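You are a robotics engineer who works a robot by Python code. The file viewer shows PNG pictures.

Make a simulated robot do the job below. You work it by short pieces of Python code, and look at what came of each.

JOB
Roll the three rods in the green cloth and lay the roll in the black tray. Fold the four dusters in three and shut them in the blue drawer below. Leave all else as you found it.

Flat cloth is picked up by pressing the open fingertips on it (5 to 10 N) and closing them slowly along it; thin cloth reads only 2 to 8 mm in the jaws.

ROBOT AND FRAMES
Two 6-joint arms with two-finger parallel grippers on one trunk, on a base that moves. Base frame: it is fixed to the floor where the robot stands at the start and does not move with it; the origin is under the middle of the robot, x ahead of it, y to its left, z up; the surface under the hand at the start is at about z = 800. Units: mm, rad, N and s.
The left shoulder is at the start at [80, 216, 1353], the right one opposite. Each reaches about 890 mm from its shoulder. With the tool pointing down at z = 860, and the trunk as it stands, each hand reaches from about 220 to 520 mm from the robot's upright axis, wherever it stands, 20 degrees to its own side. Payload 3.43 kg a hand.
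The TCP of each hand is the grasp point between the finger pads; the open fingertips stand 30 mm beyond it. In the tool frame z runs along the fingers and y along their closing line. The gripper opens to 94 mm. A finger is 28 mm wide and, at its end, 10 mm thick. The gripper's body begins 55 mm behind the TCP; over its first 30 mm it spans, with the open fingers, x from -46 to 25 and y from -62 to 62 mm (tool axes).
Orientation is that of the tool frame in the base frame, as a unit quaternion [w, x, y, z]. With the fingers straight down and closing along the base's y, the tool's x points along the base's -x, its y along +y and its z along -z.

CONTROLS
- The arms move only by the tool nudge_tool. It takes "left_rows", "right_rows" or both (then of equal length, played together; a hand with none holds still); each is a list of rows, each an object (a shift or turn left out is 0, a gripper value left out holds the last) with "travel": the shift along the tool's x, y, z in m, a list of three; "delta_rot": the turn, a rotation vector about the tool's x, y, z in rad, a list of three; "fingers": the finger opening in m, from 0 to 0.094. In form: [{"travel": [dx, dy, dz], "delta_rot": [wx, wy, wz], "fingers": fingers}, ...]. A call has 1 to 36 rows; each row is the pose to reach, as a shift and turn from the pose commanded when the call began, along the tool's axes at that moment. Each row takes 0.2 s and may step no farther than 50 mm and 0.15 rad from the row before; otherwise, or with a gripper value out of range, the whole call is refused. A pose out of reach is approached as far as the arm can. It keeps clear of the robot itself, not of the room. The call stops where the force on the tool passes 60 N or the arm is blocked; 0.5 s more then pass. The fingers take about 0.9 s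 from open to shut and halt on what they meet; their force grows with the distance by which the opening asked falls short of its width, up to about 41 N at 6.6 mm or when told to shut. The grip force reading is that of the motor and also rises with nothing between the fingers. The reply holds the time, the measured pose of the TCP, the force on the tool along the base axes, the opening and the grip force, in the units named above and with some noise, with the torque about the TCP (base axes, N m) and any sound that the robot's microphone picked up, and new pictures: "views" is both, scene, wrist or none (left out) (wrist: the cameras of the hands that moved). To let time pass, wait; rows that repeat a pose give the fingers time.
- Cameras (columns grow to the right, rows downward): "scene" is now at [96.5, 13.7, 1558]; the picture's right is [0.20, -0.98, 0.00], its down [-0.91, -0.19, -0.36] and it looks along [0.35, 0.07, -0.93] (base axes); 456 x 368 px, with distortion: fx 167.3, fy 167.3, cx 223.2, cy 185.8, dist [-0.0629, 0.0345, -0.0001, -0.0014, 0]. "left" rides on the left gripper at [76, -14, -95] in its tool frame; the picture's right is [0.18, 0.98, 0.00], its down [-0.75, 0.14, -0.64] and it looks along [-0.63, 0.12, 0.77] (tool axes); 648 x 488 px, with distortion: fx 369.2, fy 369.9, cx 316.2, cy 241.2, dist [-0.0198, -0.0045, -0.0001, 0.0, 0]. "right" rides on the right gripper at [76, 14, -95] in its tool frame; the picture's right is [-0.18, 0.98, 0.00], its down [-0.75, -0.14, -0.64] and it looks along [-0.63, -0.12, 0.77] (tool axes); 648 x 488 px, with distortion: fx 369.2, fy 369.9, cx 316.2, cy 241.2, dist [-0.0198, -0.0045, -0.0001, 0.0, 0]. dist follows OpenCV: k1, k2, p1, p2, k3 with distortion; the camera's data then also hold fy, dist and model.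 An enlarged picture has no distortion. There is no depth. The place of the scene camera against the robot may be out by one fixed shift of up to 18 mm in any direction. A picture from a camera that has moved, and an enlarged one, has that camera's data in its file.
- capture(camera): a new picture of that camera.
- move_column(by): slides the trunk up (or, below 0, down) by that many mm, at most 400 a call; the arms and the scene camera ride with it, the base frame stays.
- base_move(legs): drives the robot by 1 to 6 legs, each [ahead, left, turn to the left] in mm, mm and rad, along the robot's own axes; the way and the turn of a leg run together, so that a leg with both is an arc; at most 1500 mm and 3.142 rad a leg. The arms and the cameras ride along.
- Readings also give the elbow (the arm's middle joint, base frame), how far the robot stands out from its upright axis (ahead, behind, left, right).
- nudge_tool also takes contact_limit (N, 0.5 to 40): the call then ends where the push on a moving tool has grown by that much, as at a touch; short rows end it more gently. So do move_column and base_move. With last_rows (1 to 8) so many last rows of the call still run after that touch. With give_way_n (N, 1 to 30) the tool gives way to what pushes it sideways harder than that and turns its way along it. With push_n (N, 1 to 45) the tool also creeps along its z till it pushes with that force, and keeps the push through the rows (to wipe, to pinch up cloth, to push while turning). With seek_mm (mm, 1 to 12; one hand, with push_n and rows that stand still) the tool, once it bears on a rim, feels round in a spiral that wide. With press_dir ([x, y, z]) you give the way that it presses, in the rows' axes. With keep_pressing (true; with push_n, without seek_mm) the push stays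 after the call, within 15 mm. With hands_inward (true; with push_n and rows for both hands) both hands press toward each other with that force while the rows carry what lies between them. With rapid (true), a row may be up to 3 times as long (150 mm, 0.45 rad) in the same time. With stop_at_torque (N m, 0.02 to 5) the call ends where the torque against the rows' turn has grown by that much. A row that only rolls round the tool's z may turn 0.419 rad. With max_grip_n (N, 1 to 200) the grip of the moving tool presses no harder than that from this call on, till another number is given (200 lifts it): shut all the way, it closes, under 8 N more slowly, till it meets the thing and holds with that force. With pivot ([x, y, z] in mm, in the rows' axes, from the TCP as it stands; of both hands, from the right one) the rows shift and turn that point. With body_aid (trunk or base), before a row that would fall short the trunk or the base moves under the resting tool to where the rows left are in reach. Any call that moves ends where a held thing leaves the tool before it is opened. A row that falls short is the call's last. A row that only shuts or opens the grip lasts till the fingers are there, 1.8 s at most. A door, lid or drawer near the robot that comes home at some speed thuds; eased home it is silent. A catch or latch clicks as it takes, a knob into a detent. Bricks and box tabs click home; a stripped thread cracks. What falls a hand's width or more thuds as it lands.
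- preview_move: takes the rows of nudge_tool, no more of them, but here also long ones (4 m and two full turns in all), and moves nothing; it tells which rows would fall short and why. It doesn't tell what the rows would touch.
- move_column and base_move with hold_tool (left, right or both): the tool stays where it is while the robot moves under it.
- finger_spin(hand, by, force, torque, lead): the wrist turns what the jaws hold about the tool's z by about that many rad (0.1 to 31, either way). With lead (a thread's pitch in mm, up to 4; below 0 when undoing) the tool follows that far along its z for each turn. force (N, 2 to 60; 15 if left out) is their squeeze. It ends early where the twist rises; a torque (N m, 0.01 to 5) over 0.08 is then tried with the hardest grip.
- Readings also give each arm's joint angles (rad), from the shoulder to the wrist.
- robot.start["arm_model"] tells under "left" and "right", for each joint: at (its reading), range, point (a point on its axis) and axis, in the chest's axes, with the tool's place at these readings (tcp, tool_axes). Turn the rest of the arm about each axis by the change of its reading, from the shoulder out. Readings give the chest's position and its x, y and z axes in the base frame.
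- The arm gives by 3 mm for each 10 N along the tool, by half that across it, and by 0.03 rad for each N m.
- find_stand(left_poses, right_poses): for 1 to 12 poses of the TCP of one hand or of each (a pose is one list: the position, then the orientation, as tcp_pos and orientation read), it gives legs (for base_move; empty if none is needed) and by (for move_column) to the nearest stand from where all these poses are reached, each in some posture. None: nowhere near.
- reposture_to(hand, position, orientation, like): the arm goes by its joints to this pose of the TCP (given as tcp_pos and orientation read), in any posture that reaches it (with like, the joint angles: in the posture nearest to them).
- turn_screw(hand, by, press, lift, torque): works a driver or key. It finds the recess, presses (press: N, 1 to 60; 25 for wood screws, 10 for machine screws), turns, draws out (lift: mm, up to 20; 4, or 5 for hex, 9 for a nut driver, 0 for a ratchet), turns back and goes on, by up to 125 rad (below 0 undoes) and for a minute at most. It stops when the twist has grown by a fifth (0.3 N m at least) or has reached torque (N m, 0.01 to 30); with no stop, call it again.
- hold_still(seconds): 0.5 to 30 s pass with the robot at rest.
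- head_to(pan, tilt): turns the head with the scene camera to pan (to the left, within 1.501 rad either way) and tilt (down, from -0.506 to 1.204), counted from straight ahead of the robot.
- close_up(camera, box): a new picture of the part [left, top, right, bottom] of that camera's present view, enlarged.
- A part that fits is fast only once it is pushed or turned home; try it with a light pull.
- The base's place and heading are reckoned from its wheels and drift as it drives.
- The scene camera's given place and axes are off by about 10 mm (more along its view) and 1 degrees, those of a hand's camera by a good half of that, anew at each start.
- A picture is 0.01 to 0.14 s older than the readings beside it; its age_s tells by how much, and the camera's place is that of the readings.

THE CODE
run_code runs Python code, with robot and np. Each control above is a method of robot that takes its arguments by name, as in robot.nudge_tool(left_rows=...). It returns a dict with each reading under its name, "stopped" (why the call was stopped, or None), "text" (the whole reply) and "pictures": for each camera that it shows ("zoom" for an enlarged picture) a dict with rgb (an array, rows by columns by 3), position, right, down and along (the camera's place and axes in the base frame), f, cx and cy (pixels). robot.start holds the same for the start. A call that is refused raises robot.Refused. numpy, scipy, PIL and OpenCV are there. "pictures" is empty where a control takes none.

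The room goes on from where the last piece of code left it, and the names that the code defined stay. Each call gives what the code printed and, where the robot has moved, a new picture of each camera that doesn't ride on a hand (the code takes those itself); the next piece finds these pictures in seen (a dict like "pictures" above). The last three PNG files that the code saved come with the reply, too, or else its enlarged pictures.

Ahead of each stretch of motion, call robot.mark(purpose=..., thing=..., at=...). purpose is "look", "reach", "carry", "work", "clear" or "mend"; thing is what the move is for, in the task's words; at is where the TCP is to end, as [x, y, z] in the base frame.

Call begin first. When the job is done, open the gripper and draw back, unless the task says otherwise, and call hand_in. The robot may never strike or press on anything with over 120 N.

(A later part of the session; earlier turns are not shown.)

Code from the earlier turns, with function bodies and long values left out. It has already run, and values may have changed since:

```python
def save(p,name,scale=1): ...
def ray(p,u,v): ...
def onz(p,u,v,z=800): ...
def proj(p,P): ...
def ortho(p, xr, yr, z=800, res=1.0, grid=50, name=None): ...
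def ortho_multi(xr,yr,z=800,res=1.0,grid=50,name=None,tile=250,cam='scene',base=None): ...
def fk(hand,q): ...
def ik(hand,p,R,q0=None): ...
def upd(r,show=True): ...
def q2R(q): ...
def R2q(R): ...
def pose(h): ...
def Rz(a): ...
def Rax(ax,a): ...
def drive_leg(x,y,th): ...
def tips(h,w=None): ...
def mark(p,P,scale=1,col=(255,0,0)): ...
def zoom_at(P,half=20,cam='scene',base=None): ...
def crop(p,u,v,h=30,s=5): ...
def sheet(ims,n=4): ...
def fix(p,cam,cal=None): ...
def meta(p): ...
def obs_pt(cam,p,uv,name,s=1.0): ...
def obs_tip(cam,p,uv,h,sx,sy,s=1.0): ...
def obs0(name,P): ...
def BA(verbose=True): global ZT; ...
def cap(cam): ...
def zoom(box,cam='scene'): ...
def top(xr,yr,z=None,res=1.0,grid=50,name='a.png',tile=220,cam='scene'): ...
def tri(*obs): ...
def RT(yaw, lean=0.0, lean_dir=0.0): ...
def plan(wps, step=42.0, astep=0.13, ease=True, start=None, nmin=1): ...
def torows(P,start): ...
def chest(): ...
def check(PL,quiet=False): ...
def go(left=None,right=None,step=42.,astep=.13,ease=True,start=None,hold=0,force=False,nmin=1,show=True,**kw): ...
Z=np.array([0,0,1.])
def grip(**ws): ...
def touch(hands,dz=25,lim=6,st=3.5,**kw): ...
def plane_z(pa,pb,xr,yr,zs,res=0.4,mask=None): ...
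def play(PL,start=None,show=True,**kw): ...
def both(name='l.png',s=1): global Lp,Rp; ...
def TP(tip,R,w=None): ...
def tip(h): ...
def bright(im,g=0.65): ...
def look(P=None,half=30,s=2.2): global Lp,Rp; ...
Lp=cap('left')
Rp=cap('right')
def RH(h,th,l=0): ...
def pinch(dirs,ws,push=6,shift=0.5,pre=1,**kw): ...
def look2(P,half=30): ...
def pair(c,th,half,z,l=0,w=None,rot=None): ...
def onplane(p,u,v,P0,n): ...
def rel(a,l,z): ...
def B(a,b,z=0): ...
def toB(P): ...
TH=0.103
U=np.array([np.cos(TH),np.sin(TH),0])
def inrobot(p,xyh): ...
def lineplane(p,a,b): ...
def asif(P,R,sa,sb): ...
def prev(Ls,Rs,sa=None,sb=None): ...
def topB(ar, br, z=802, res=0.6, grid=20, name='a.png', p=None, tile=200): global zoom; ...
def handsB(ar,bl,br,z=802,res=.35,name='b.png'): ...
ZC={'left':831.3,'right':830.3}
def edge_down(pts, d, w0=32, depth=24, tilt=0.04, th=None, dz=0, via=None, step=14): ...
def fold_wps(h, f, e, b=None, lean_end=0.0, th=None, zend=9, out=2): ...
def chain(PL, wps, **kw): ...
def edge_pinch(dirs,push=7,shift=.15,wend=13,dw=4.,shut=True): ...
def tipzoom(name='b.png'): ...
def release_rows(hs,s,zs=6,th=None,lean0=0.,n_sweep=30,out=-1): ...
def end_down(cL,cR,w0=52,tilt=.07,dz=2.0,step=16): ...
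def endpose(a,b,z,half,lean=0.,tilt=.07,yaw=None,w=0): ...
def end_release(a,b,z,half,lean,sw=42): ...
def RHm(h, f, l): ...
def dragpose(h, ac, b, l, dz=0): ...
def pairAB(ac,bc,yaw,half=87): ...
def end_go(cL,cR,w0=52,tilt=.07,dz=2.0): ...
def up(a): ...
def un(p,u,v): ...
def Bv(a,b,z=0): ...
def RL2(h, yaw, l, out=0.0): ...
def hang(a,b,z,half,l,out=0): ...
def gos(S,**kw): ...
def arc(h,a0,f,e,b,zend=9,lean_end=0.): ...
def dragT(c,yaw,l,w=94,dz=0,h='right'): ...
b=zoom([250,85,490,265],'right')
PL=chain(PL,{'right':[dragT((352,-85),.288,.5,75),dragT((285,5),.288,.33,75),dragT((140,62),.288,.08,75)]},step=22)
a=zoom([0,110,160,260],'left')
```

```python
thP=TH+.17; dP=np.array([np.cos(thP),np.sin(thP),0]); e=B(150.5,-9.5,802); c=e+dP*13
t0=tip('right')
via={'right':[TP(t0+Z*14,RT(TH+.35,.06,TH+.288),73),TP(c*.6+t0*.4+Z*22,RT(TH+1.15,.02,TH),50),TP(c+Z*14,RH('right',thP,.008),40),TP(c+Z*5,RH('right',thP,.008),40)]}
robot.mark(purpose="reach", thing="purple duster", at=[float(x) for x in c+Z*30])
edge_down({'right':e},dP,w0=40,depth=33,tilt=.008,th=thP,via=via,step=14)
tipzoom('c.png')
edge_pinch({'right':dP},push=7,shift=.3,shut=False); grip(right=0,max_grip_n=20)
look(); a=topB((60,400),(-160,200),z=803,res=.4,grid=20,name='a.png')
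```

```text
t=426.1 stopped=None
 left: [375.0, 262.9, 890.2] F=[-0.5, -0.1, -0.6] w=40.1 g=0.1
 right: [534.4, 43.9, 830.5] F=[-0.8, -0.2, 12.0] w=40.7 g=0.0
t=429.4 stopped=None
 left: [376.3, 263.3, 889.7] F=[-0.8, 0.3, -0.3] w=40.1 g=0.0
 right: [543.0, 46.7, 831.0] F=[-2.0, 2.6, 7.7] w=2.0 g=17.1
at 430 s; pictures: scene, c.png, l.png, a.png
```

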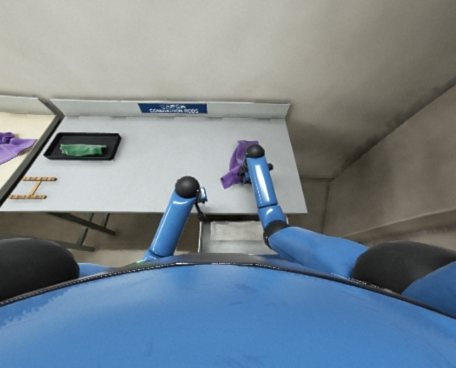

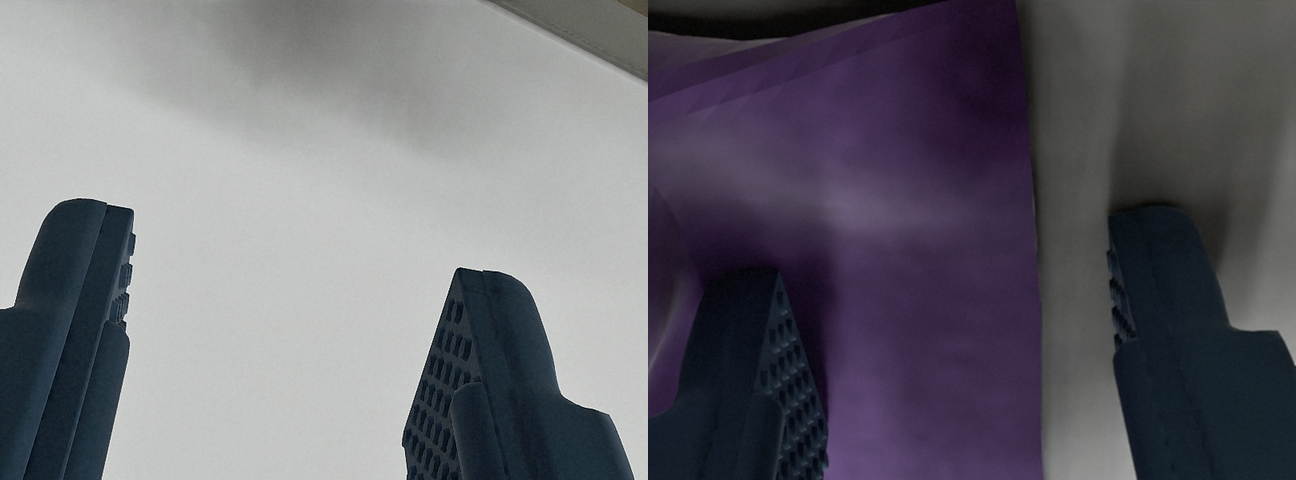

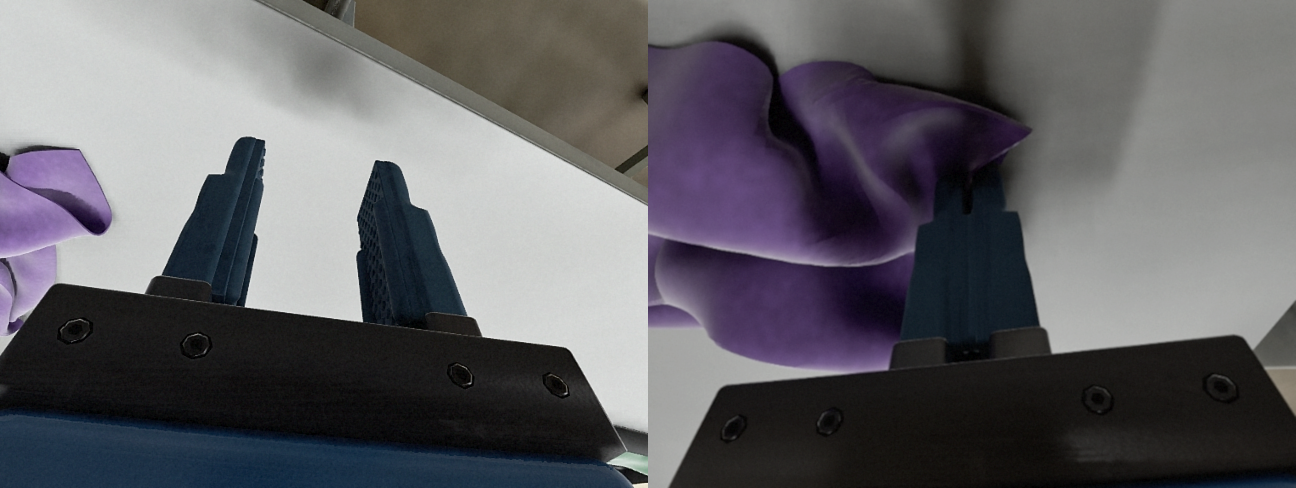

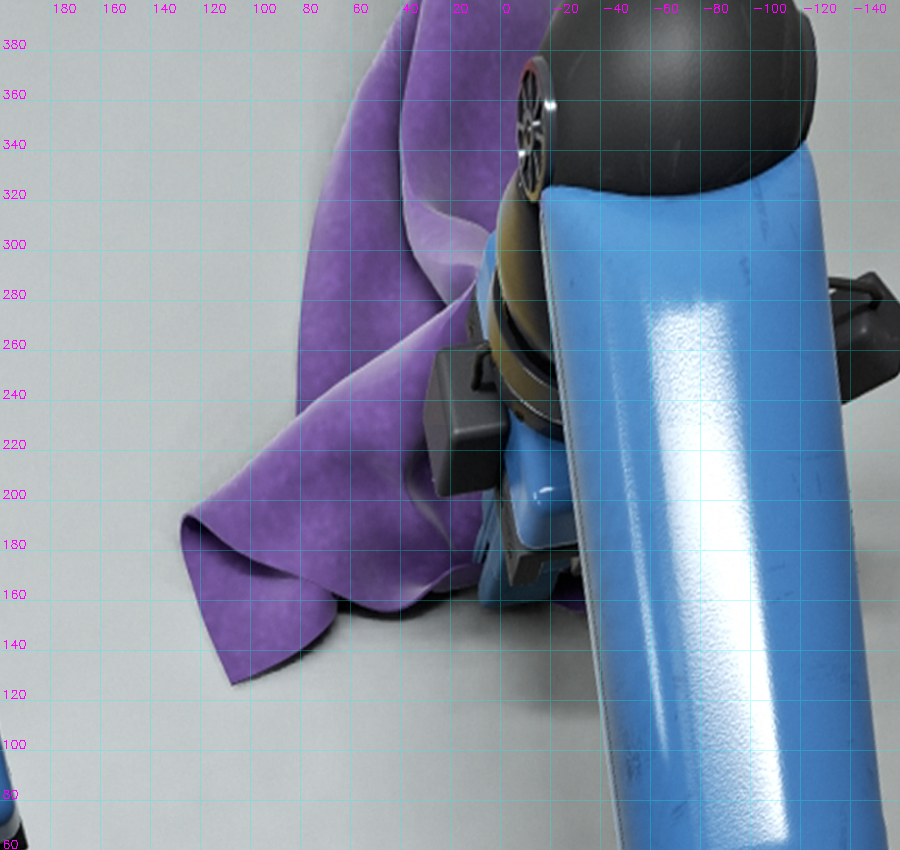

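```python
tR=tip('right'); print(toB(tR))
yL=TH+.35; eL_dir=np.array([np.cos(yL),np.sin(yL),0]); dL=np.array([np.sin(yL),-np.cos(yL),0])
P1=B(126,106,802); cL=P1+eL_dir*26+dL*12
RLq=RT(yL,.008,yL-np.pi/2)
W={'left':[TP(cL*.75+tip('left')*.25+Z*18,RT(yL,.05,TH),40),TP(cL+Z*22,RLq,40)],
   'right':[TP(tR+Bv(6,-3,16),RL2('right',thP,.05,-.2),0),TP(tR+Bv(14,-6,28),RL2('right',thP,.08,-.38),0)]}
print(prev([w[:2] for w in W['left']]+[TP(cL,RLq)[:2]],[w[:2] for w in W['right']]+[W['right'][-1][:2]]))
robot.mark(purpose="reach", thing="purple duster", at=[float(x) for x in cL+Z*30])
go(**W,step=25)
look(); a=topB((100,220),(40,160),z=802,res=.2,grid=10,name=None,p=Lp); save(bright(a,.6),'a.png'); tipzoom('b.png')
```

```text
[169.9  -6.7 801. ]
every row is in reach
t=431.8 stopped=None
 left: [517.0, 155.0, 853.6] F=[-0.7, -1.3, 0.6] w=40.1 g=0.0
 right: [558.7, 30.7, 853.1] F=[-2.4, 2.1, -2.0] w=2.0 g=16.9
at 432 s; pictures: scene, l.png, a.png, b.png
```

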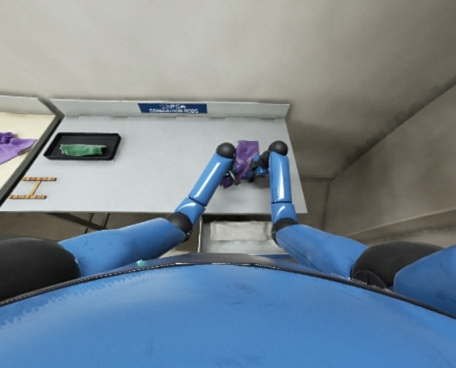

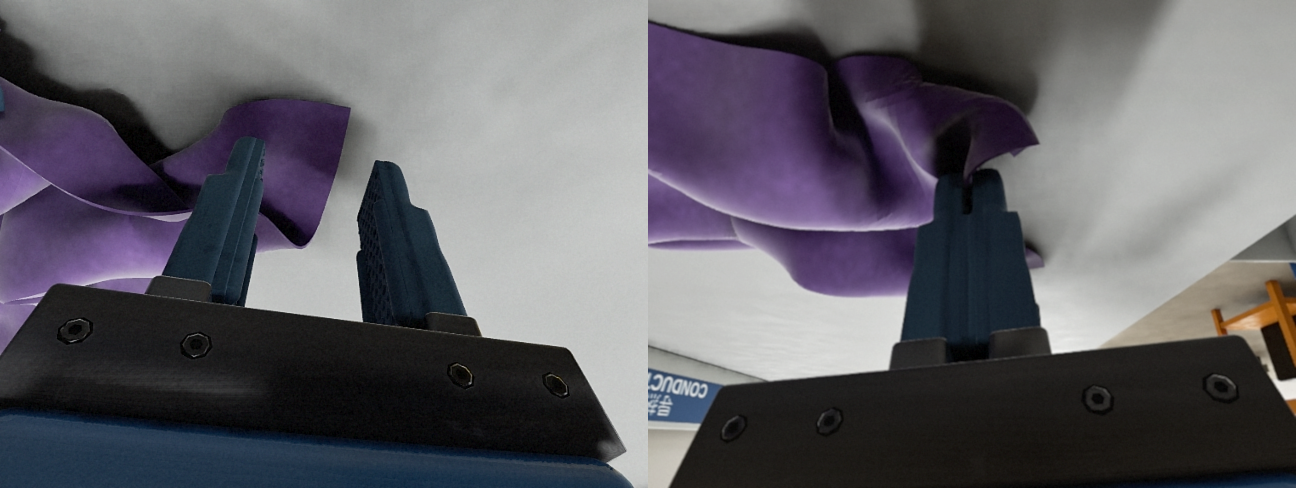

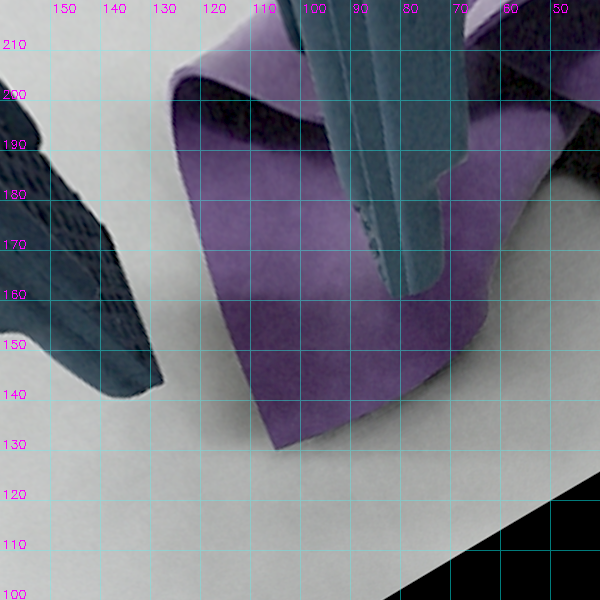

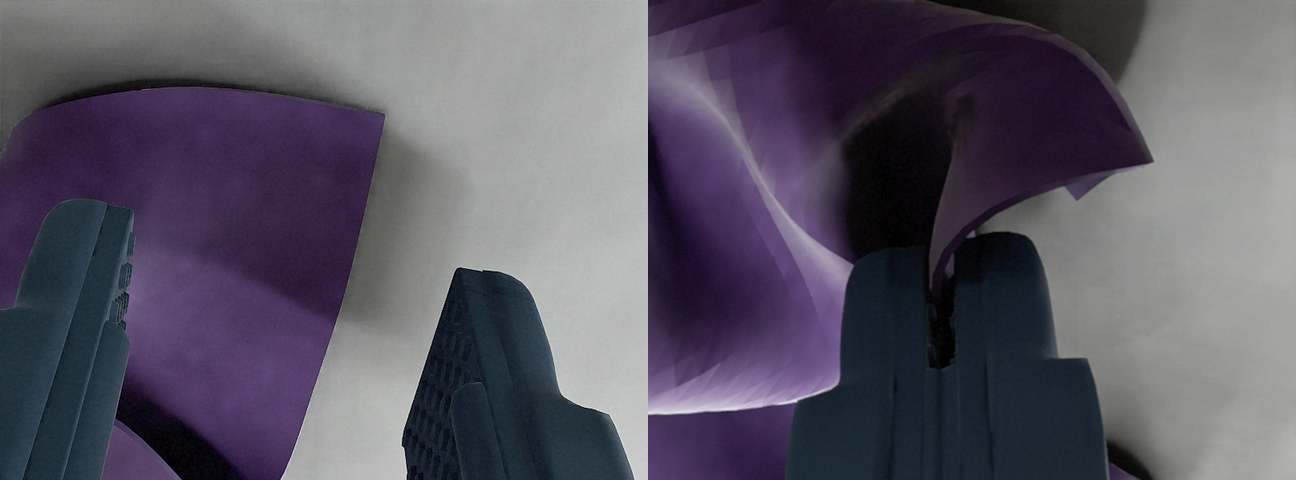

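```python
yL=TH+.34; eL_dir=np.array([np.cos(yL),np.sin(yL),0]); dL=np.array([np.sin(yL),-np.cos(yL),0])
P1=B(130,105,802); cL=P1+eL_dir*33+dL*13; RLq=RT(yL,.008,yL-np.pi/2)
go(left=[TP(cL+Z*6,RLq,40),TP(cL*[1,1,0]+Z*(ZC['left']-30+.3),RLq,40)],step=10)
edge_pinch({'left':dL},push=7,shift=.2,shut=False); grip(left=0,max_grip_n=20)
look(); tipzoom('b.png')
a=zoom([290,60,430,200],'right'); save(bright(a['rgb'],.45),'a.png',1.5)
```

```text
t=432.9 stopped=None
 left: [528.0, 156.2, 832.1] F=[-0.4, -1.5, 3.6] w=40.1 g=0.0
 right: [558.1, 30.4, 853.4] F=[-1.8, 2.0, -1.9] w=2.0 g=16.7
  >> ['stopped in row 10 (left hand): the held thing left the tool; the commanded pose is now the measured one']
t=437.5 stopped=None
 left: [530.7, 151.3, 832.5] F=[-1.3, 1.2, 0.9] w=1.9 g=20.2
 right: [557.9, 30.5, 853.3] F=[-1.9, 1.8, -2.1] w=2.0 g=17.1
at 438 s; pictures: scene, l.png, b.png, a.png
```

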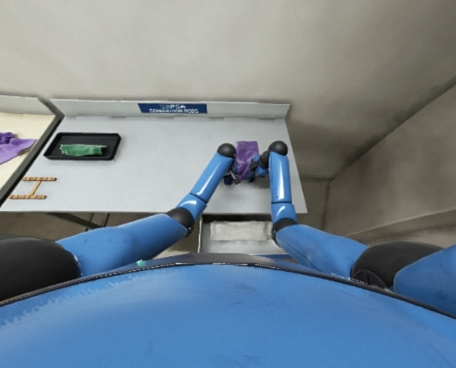

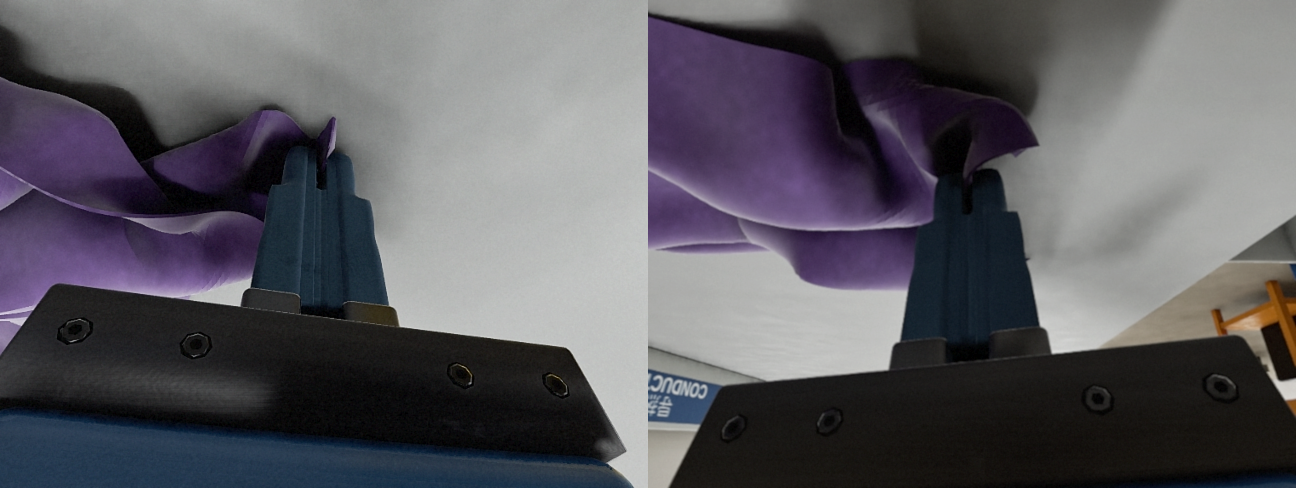

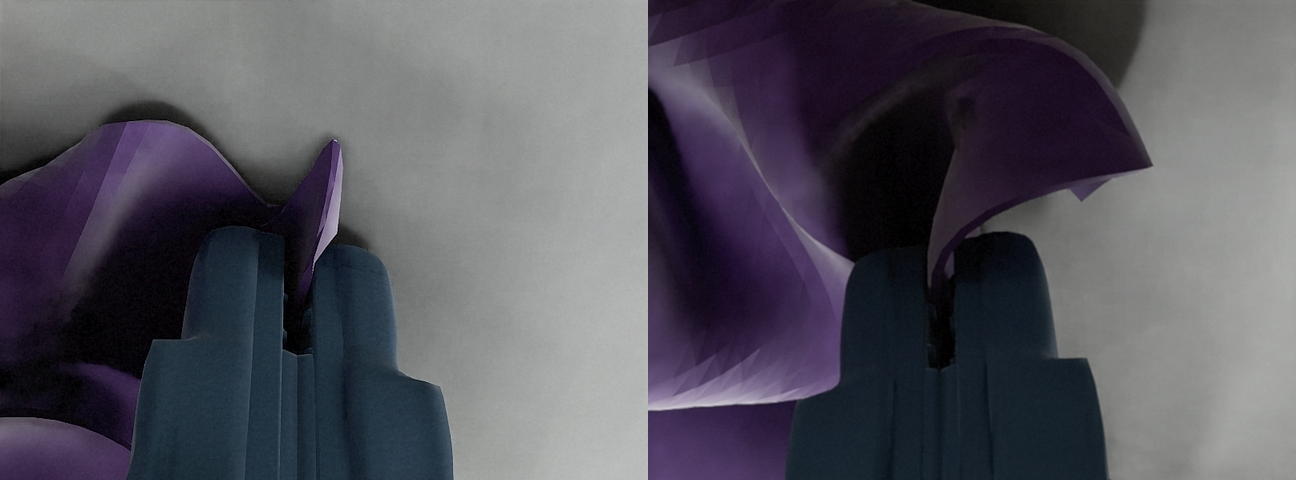

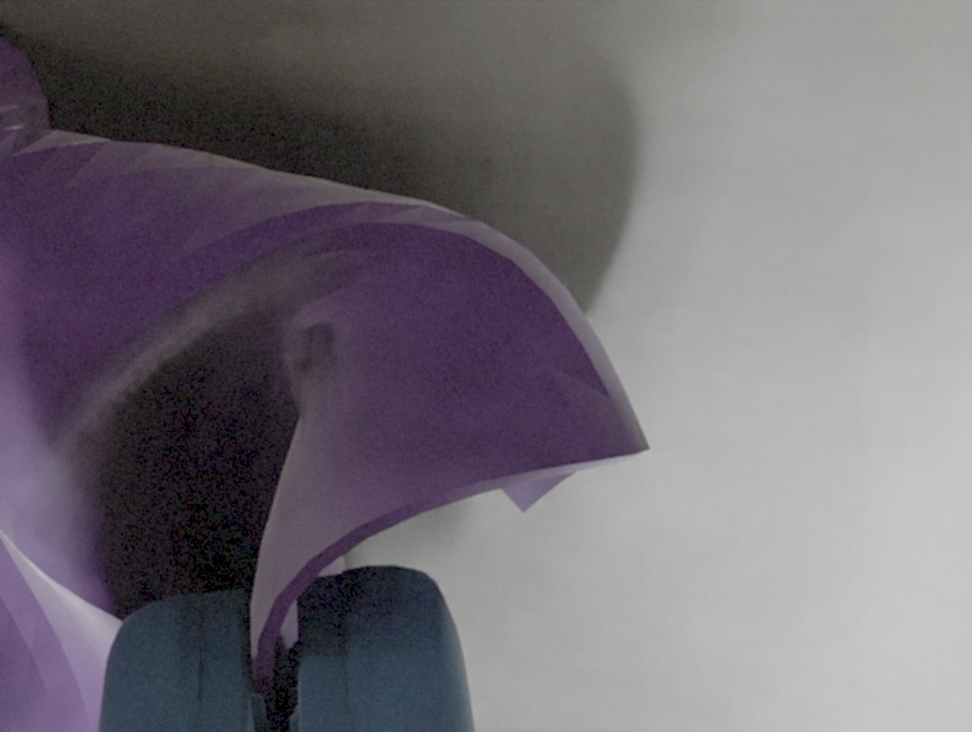

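```python
S=[{'left':TP(B(178,122,845),RT(TH-.15,.15,TH),0),'right':TP(B(196,-12,872),RL2('right',TH+.12,.25,-.3),0)},
   {'left':TP(B(212,185,945),RL2('left',TH+.45,.6,0),0),'right':TP(B(222,15,955),RL2('right',TH+.05,.6,-.12),0)},
   hang(260,135,1090,92,1.0),hang(290,140,1205,95,1.22)]
print(prev([s['left'][:2] for s in S],[s['right'][:2] for s in S]))
robot.mark(purpose="work", thing="purple duster", at=[float(x) for x in S[-1]['left'][0]])
gos(S,step=35)
look(); z=zoom([165,70,285,190]); save(bright(z['rgb'],.7),'a.png',2)
```

```text
every row is in reach
t=442.5 stopped=None
 left: [609.2, 297.8, 1214.1] F=[-3.2, -0.1, -2.5] w=1.9 g=20.0
 right: [629.5, 108.2, 1215.1] F=[0.9, 0.2, -3.9] w=2.0 g=17.1
at 444 s; pictures: scene, l.png, a.png
```

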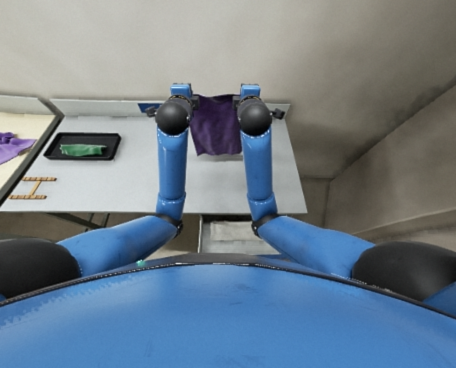

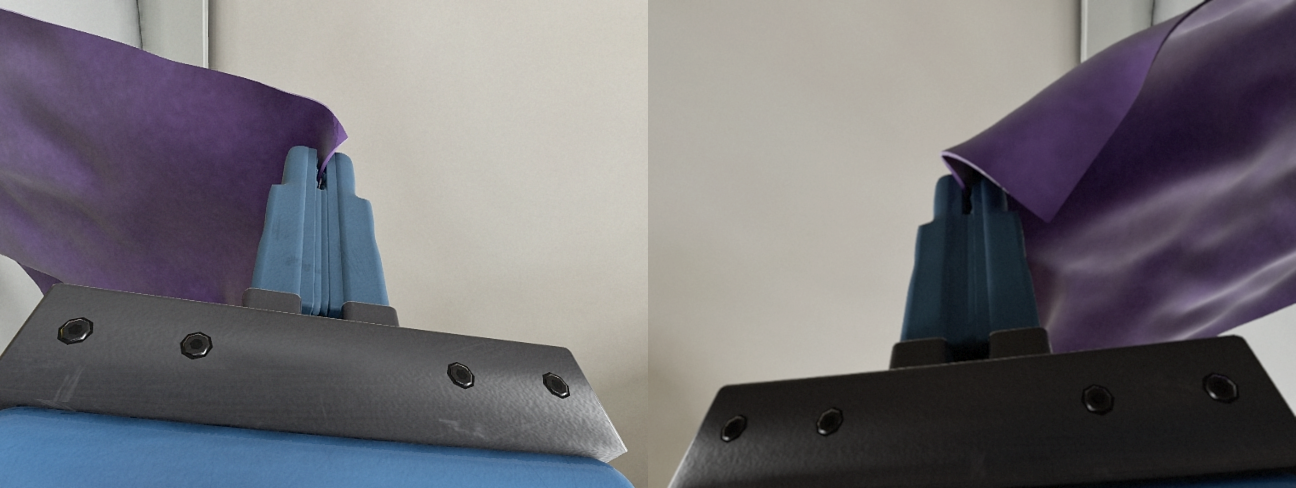

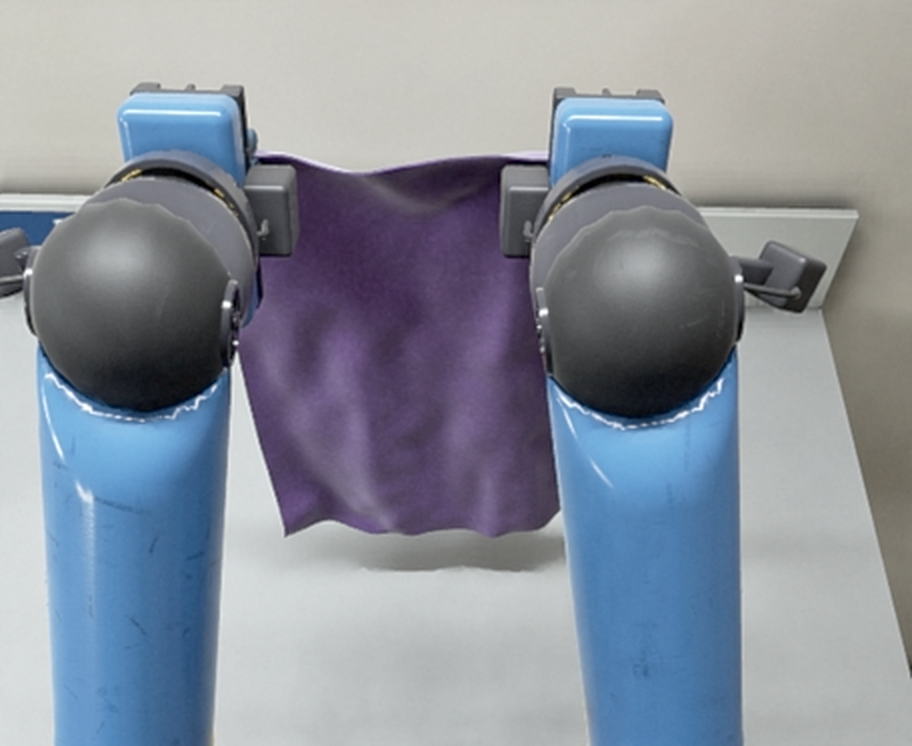

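```python
for q in [(258,152),(365,172),(545,155),(286,534),(400,533),(495,536),(555,515)]:
    o,d=ray(z,q[0]/2,q[1]/2); out=[]
    for a in (270,290,310):
        t=((B(a,0,0)-o)@U)/(d@U); out.append(toB(o+d*t).round())
    print(q,out)
print('shadow',[toB(onz(z,u/2,v/2,800)).round() for u,v in[(330,550),(450,548),(450,570)]])
a=zoom([248,0,648,340],'right'); save(bright(a['rgb'],.6),'b.png',1.4)
```

```text
(258, 152) [array([ 270.,  219., 1219.]), array([ 290.,  223., 1206.]), array([ 310.,  226., 1193.])]
(365, 172) [array([ 270.,  162., 1209.]), array([ 290.,  164., 1195.]), array([ 310.,  166., 1182.])]
(545, 155) [array([ 270.,   66., 1220.]), array([ 290.,   64., 1207.]), array([ 310.,   61., 1194.])]
(286, 534) [array([270., 244., 891.]), array([290., 249., 865.]), array([310., 253., 839.])]
(400, 533) [array([270., 150., 894.]), array([290., 151., 868.]), array([310., 152., 842.])]
(495, 536) [array([270.,  72., 892.]), array([290.,  70., 866.]), array([310.,  68., 840.])]
(555, 515) [array([270.,  26., 920.]), array([290.,  22., 895.]), array([310.,  18., 870.])]
shadow [array([322., 218., 800.]), array([326., 107., 800.]), array([301., 107., 800.])]
at 446 s; pictures: b.png
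```

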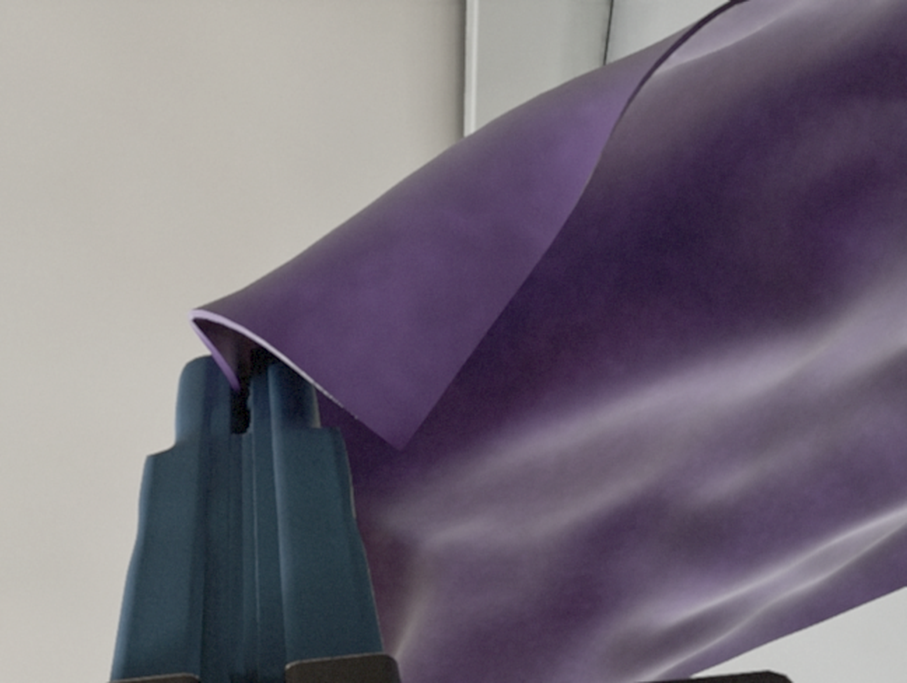

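```python
S=[hang(375,125,1195,96,1.2),hang(428,115,1165,96,1.15),hang(340,112,1078,96,.95),hang(225,112,975,96,.65),hang(110,118,902,96,.35),hang(20,134,862,96,.16),hang(-40,146,838,96,.08)]
print(prev([s['left'][:2] for s in S],[s['right'][:2] for s in S]))
robot.mark(purpose="work", thing="purple duster", at=[float(x) for x in S[-1]['left'][0]])
gos(S,step=28)
look(); a=topB((-80,360),(-70,350),z=803,res=.5,grid=20,name='a.png')
```

```text
every row is in reach
t=452.1 stopped=None
 left: [305.9, 269.9, 868.3] F=[0.3, 0.3, 0.4] w=1.9 g=20.0
 right: [324.6, 80.7, 868.6] F=[-0.5, 1.3, -0.9] w=2.0 g=17.1
at 452 s; pictures: scene, l.png, a.png
```

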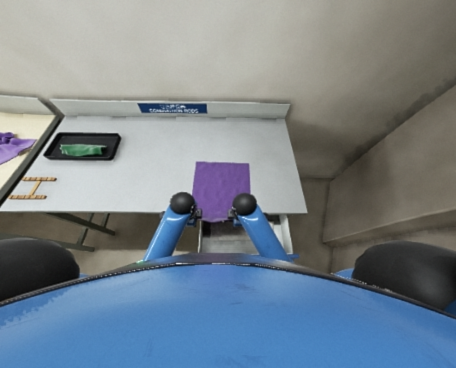

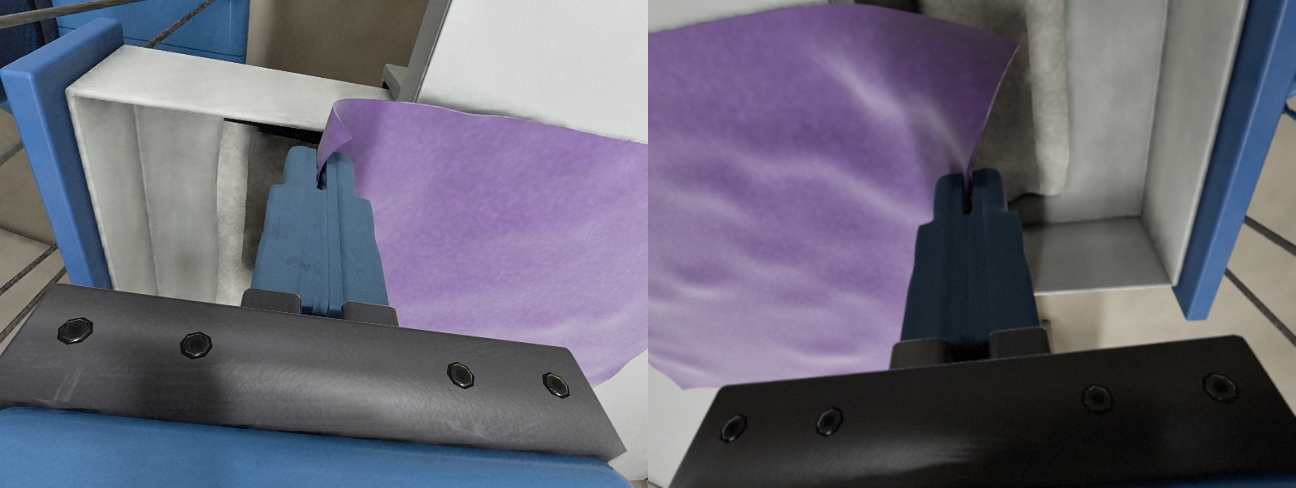

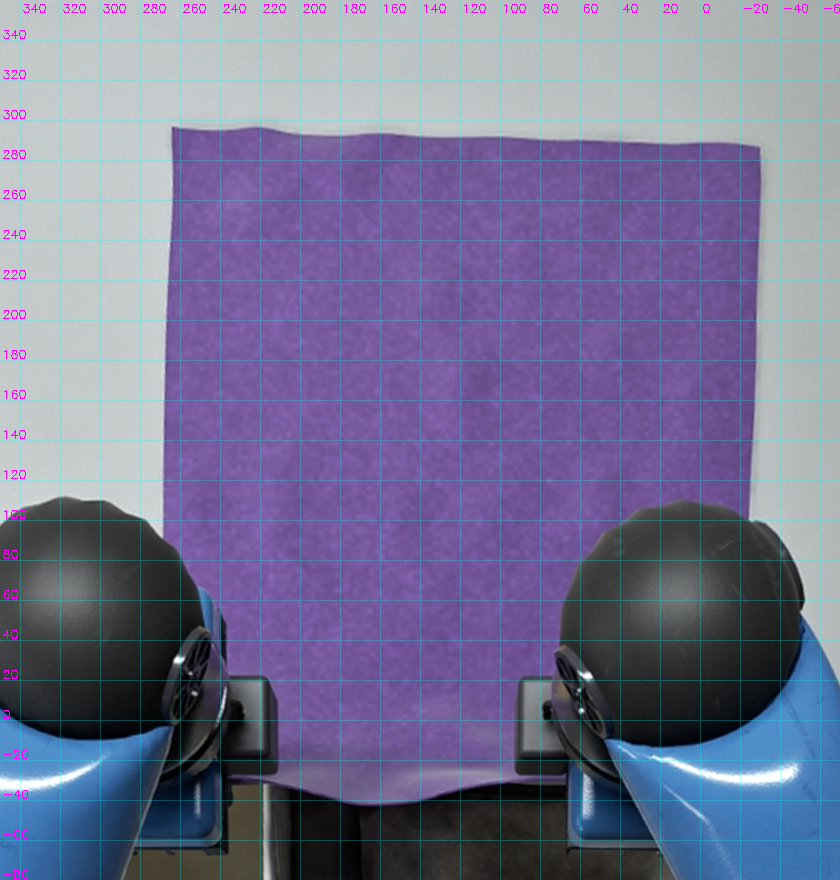

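```python
def arc2(h,f,e,b0,b1,zend=10):
    r=e-f; W=[]
    for k,(ca,cz,l) in enumerate([(-.62,.72,.22),(0,.93,.32),(.55,.75,.22),(.88,.40,.08),(1,None,0)]):
        z=zend if cz is None else cz*r
        W.append(TP(B(f+r*ca,b0+(b1-b0)*(k+1)/5,802+z),RH(h,TH,l),0))
    return W
W={'left':arc2('left',44,133,242,238),'right':arc2('right',38,122,50,44)}
robot.mark(purpose="work", thing="purple duster", at=[float(x) for x in W['left'][-1][0]])
go(**W,step=18)
look(); a=topB((0,320),(-70,350),z=803,res=.5,grid=20,name='a.png'); handsB((20,190),(180,310),(-50,90),res=.28)
print(toB(tip('left')),toB(tip('right')))
```

```text
t=455.4 stopped=None
 left: [481.3, 287.1, 842.4] F=[-0.7, -0.2, -0.2] w=1.9 g=20.3
 right: [490.5, 93.5, 842.1] F=[-1.5, 2.4, -2.1] w=2.0 g=16.5
[133.2 238.6 812.4] [122.3  45.2 812.1]
at 455 s; pictures: scene, l.png, a.png, b.png
```

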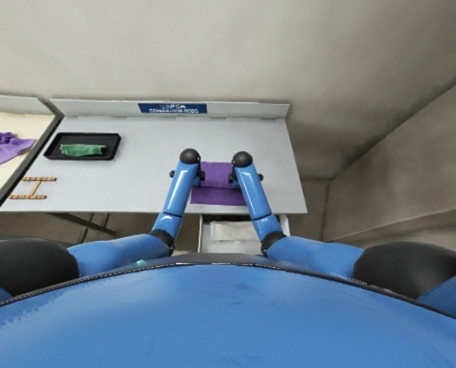

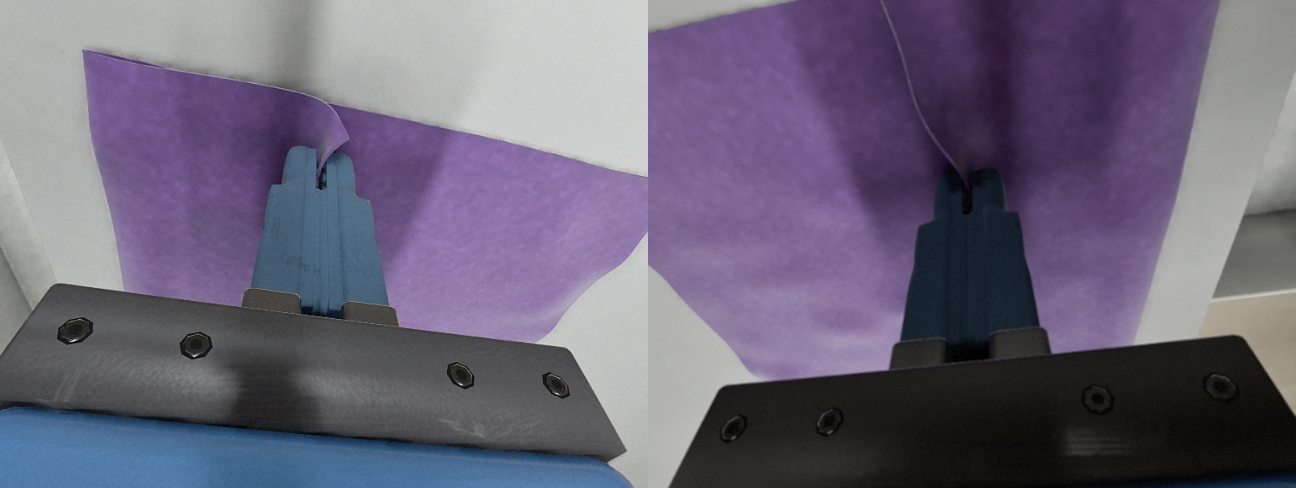

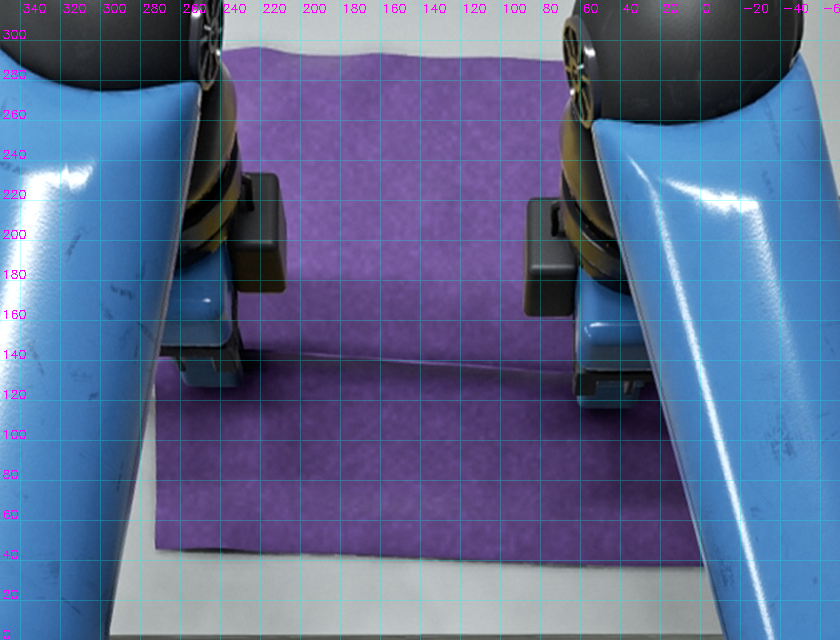

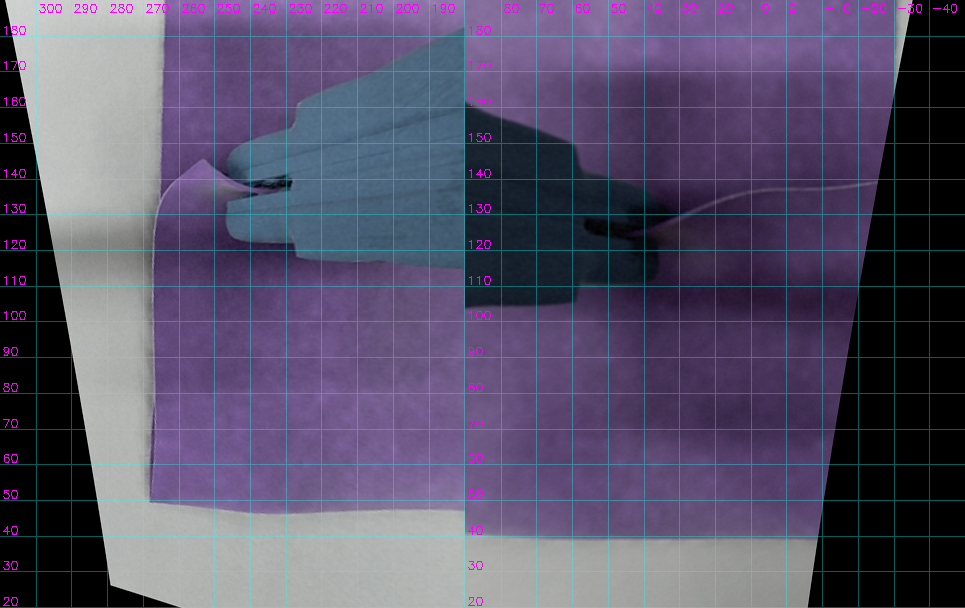

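```python
go(left=[TP(B(140,238,816),RH('left',TH),0),TP(B(145,238,810),RH('left',TH),0)],right=[TP(B(134,44.5,816),RH('right',TH),0),TP(B(144,44.5,809.5),RH('right',TH),0)],step=8,show=False)
PL=release_rows(['left','right'],+1,zs=6.5,n_sweep=22,out=0)
robot.mark(purpose="clear", thing="purple duster", at=[float(x) for x in PL['left'][-1][0]])
print(check(PL)); play(PL)
look(); a=topB((20,320),(-70,350),z=803,res=.5,grid=20,name='a.png'); handsB((100,310),(170,300),(-50,80),res=.28)
print(toB(tip('left')),toB(tip('right')))
```

```text
True
t=459.1 stopped=None
 left: [539.5, 292.2, 854.4] F=[-1.1, -0.5, -0.8] w=38.9 g=0.0
 right: [557.9, 99.8, 853.9] F=[-0.6, 1.0, -0.5] w=39.0 g=0.0
[191.3 237.7 824.4] [189.9  44.5 823.9]
at 459 s; pictures: scene, l.png, a.png, b.png
```

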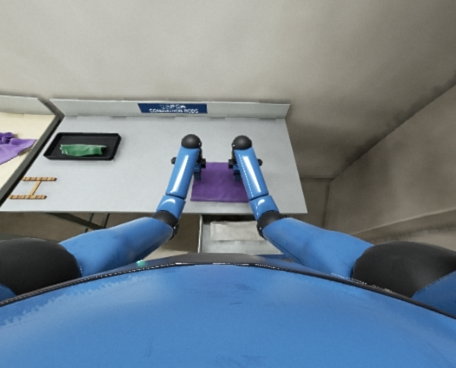

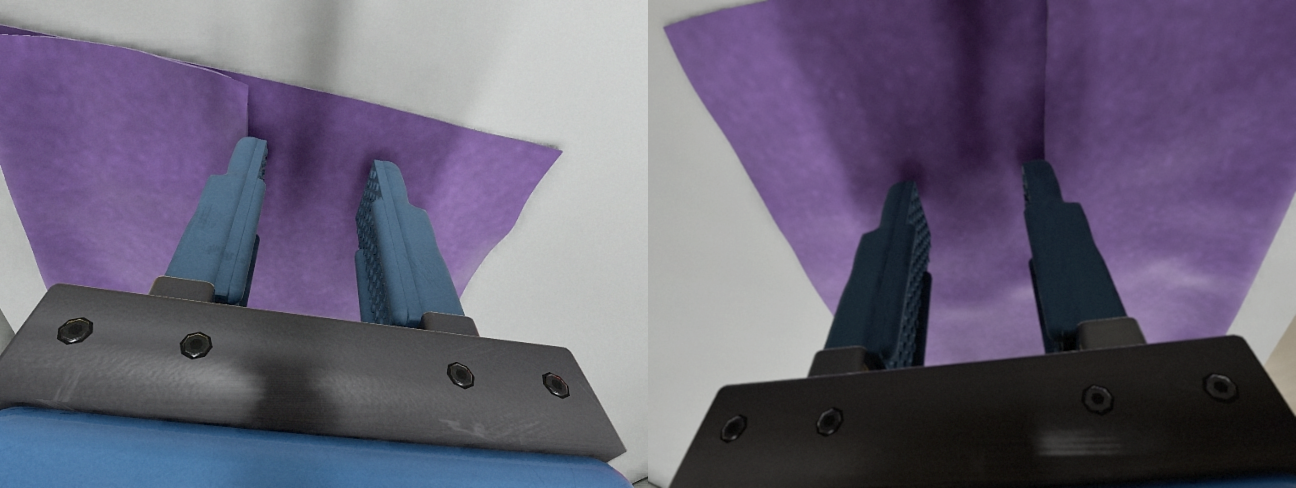

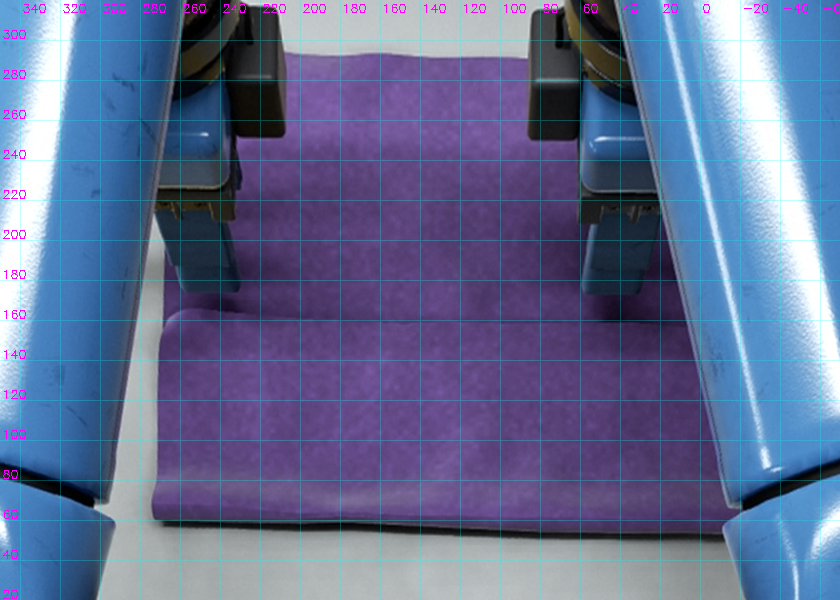

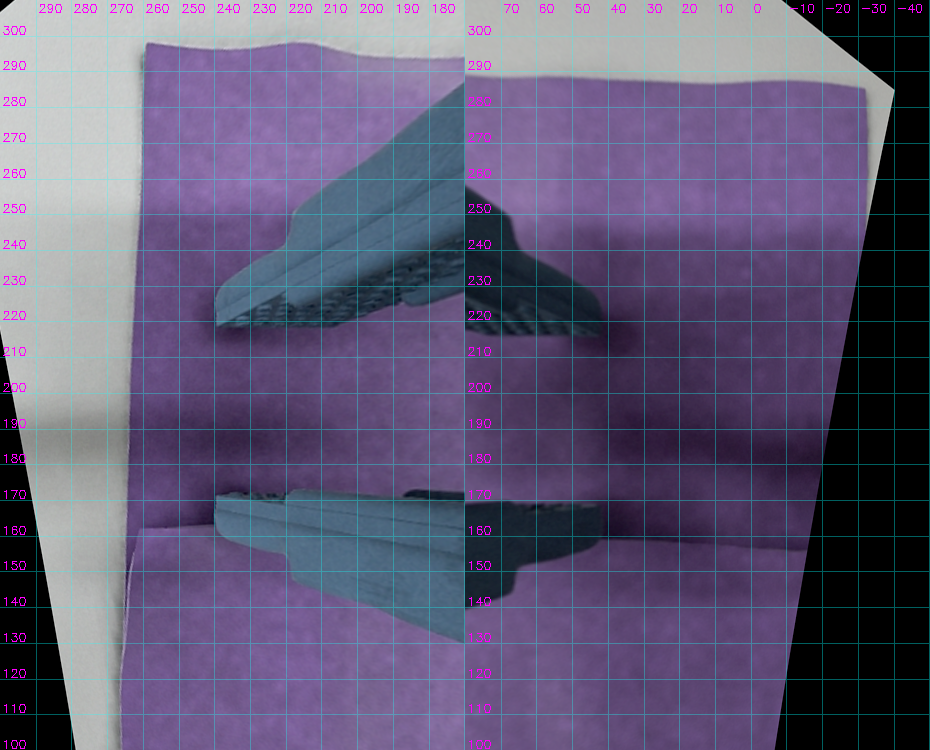

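```python
pts={'left':B(296.5,219,802),'right':B(287,13,802)}
via={h:[TP(pts[h]-U*15+Z*13,RH(h,TH,-.004),41),TP(pts[h]-U*12.5+Z*5,RH(h,TH,-.008),41)] for h in pts}
robot.mark(purpose="reach", thing="purple duster", at=[float(x) for x in pts['left']-U*13+Z*30])
edge_down(pts,-U,w0=41,depth=33,tilt=.008,via=via,step=14)
tipzoom('c.png')
r=edge_pinch({'left':-U,'right':-U},push=7,shift=.1)
look(); tipzoom('b.png'); a=topB((40,330),(-70,350),z=803,res=.5,grid=20,name='a.png')
print(toB(tip('left')),toB(tip('right')))
```

```text
t=461.5 stopped=None
 left: [633.0, 283.0, 832.1] F=[0.1, 0.3, 0.2] w=41.9 g=0.0
 right: [645.3, 77.2, 830.9] F=[-1.8, 1.3, 3.3] w=39.0 g=0.3
t=465.7 stopped=None
 left: [630.4, 282.2, 831.9] F=[-1.0, -1.0, 7.4] w=2.6 g=21.0
 right: [642.1, 77.4, 830.9] F=[-0.5, 0.2, 7.1] w=2.8 g=19.7
[280.9 218.6 801.9] [271.3  13.6 800.9]
at 466 s; pictures: scene, l.png, b.png, a.png
```

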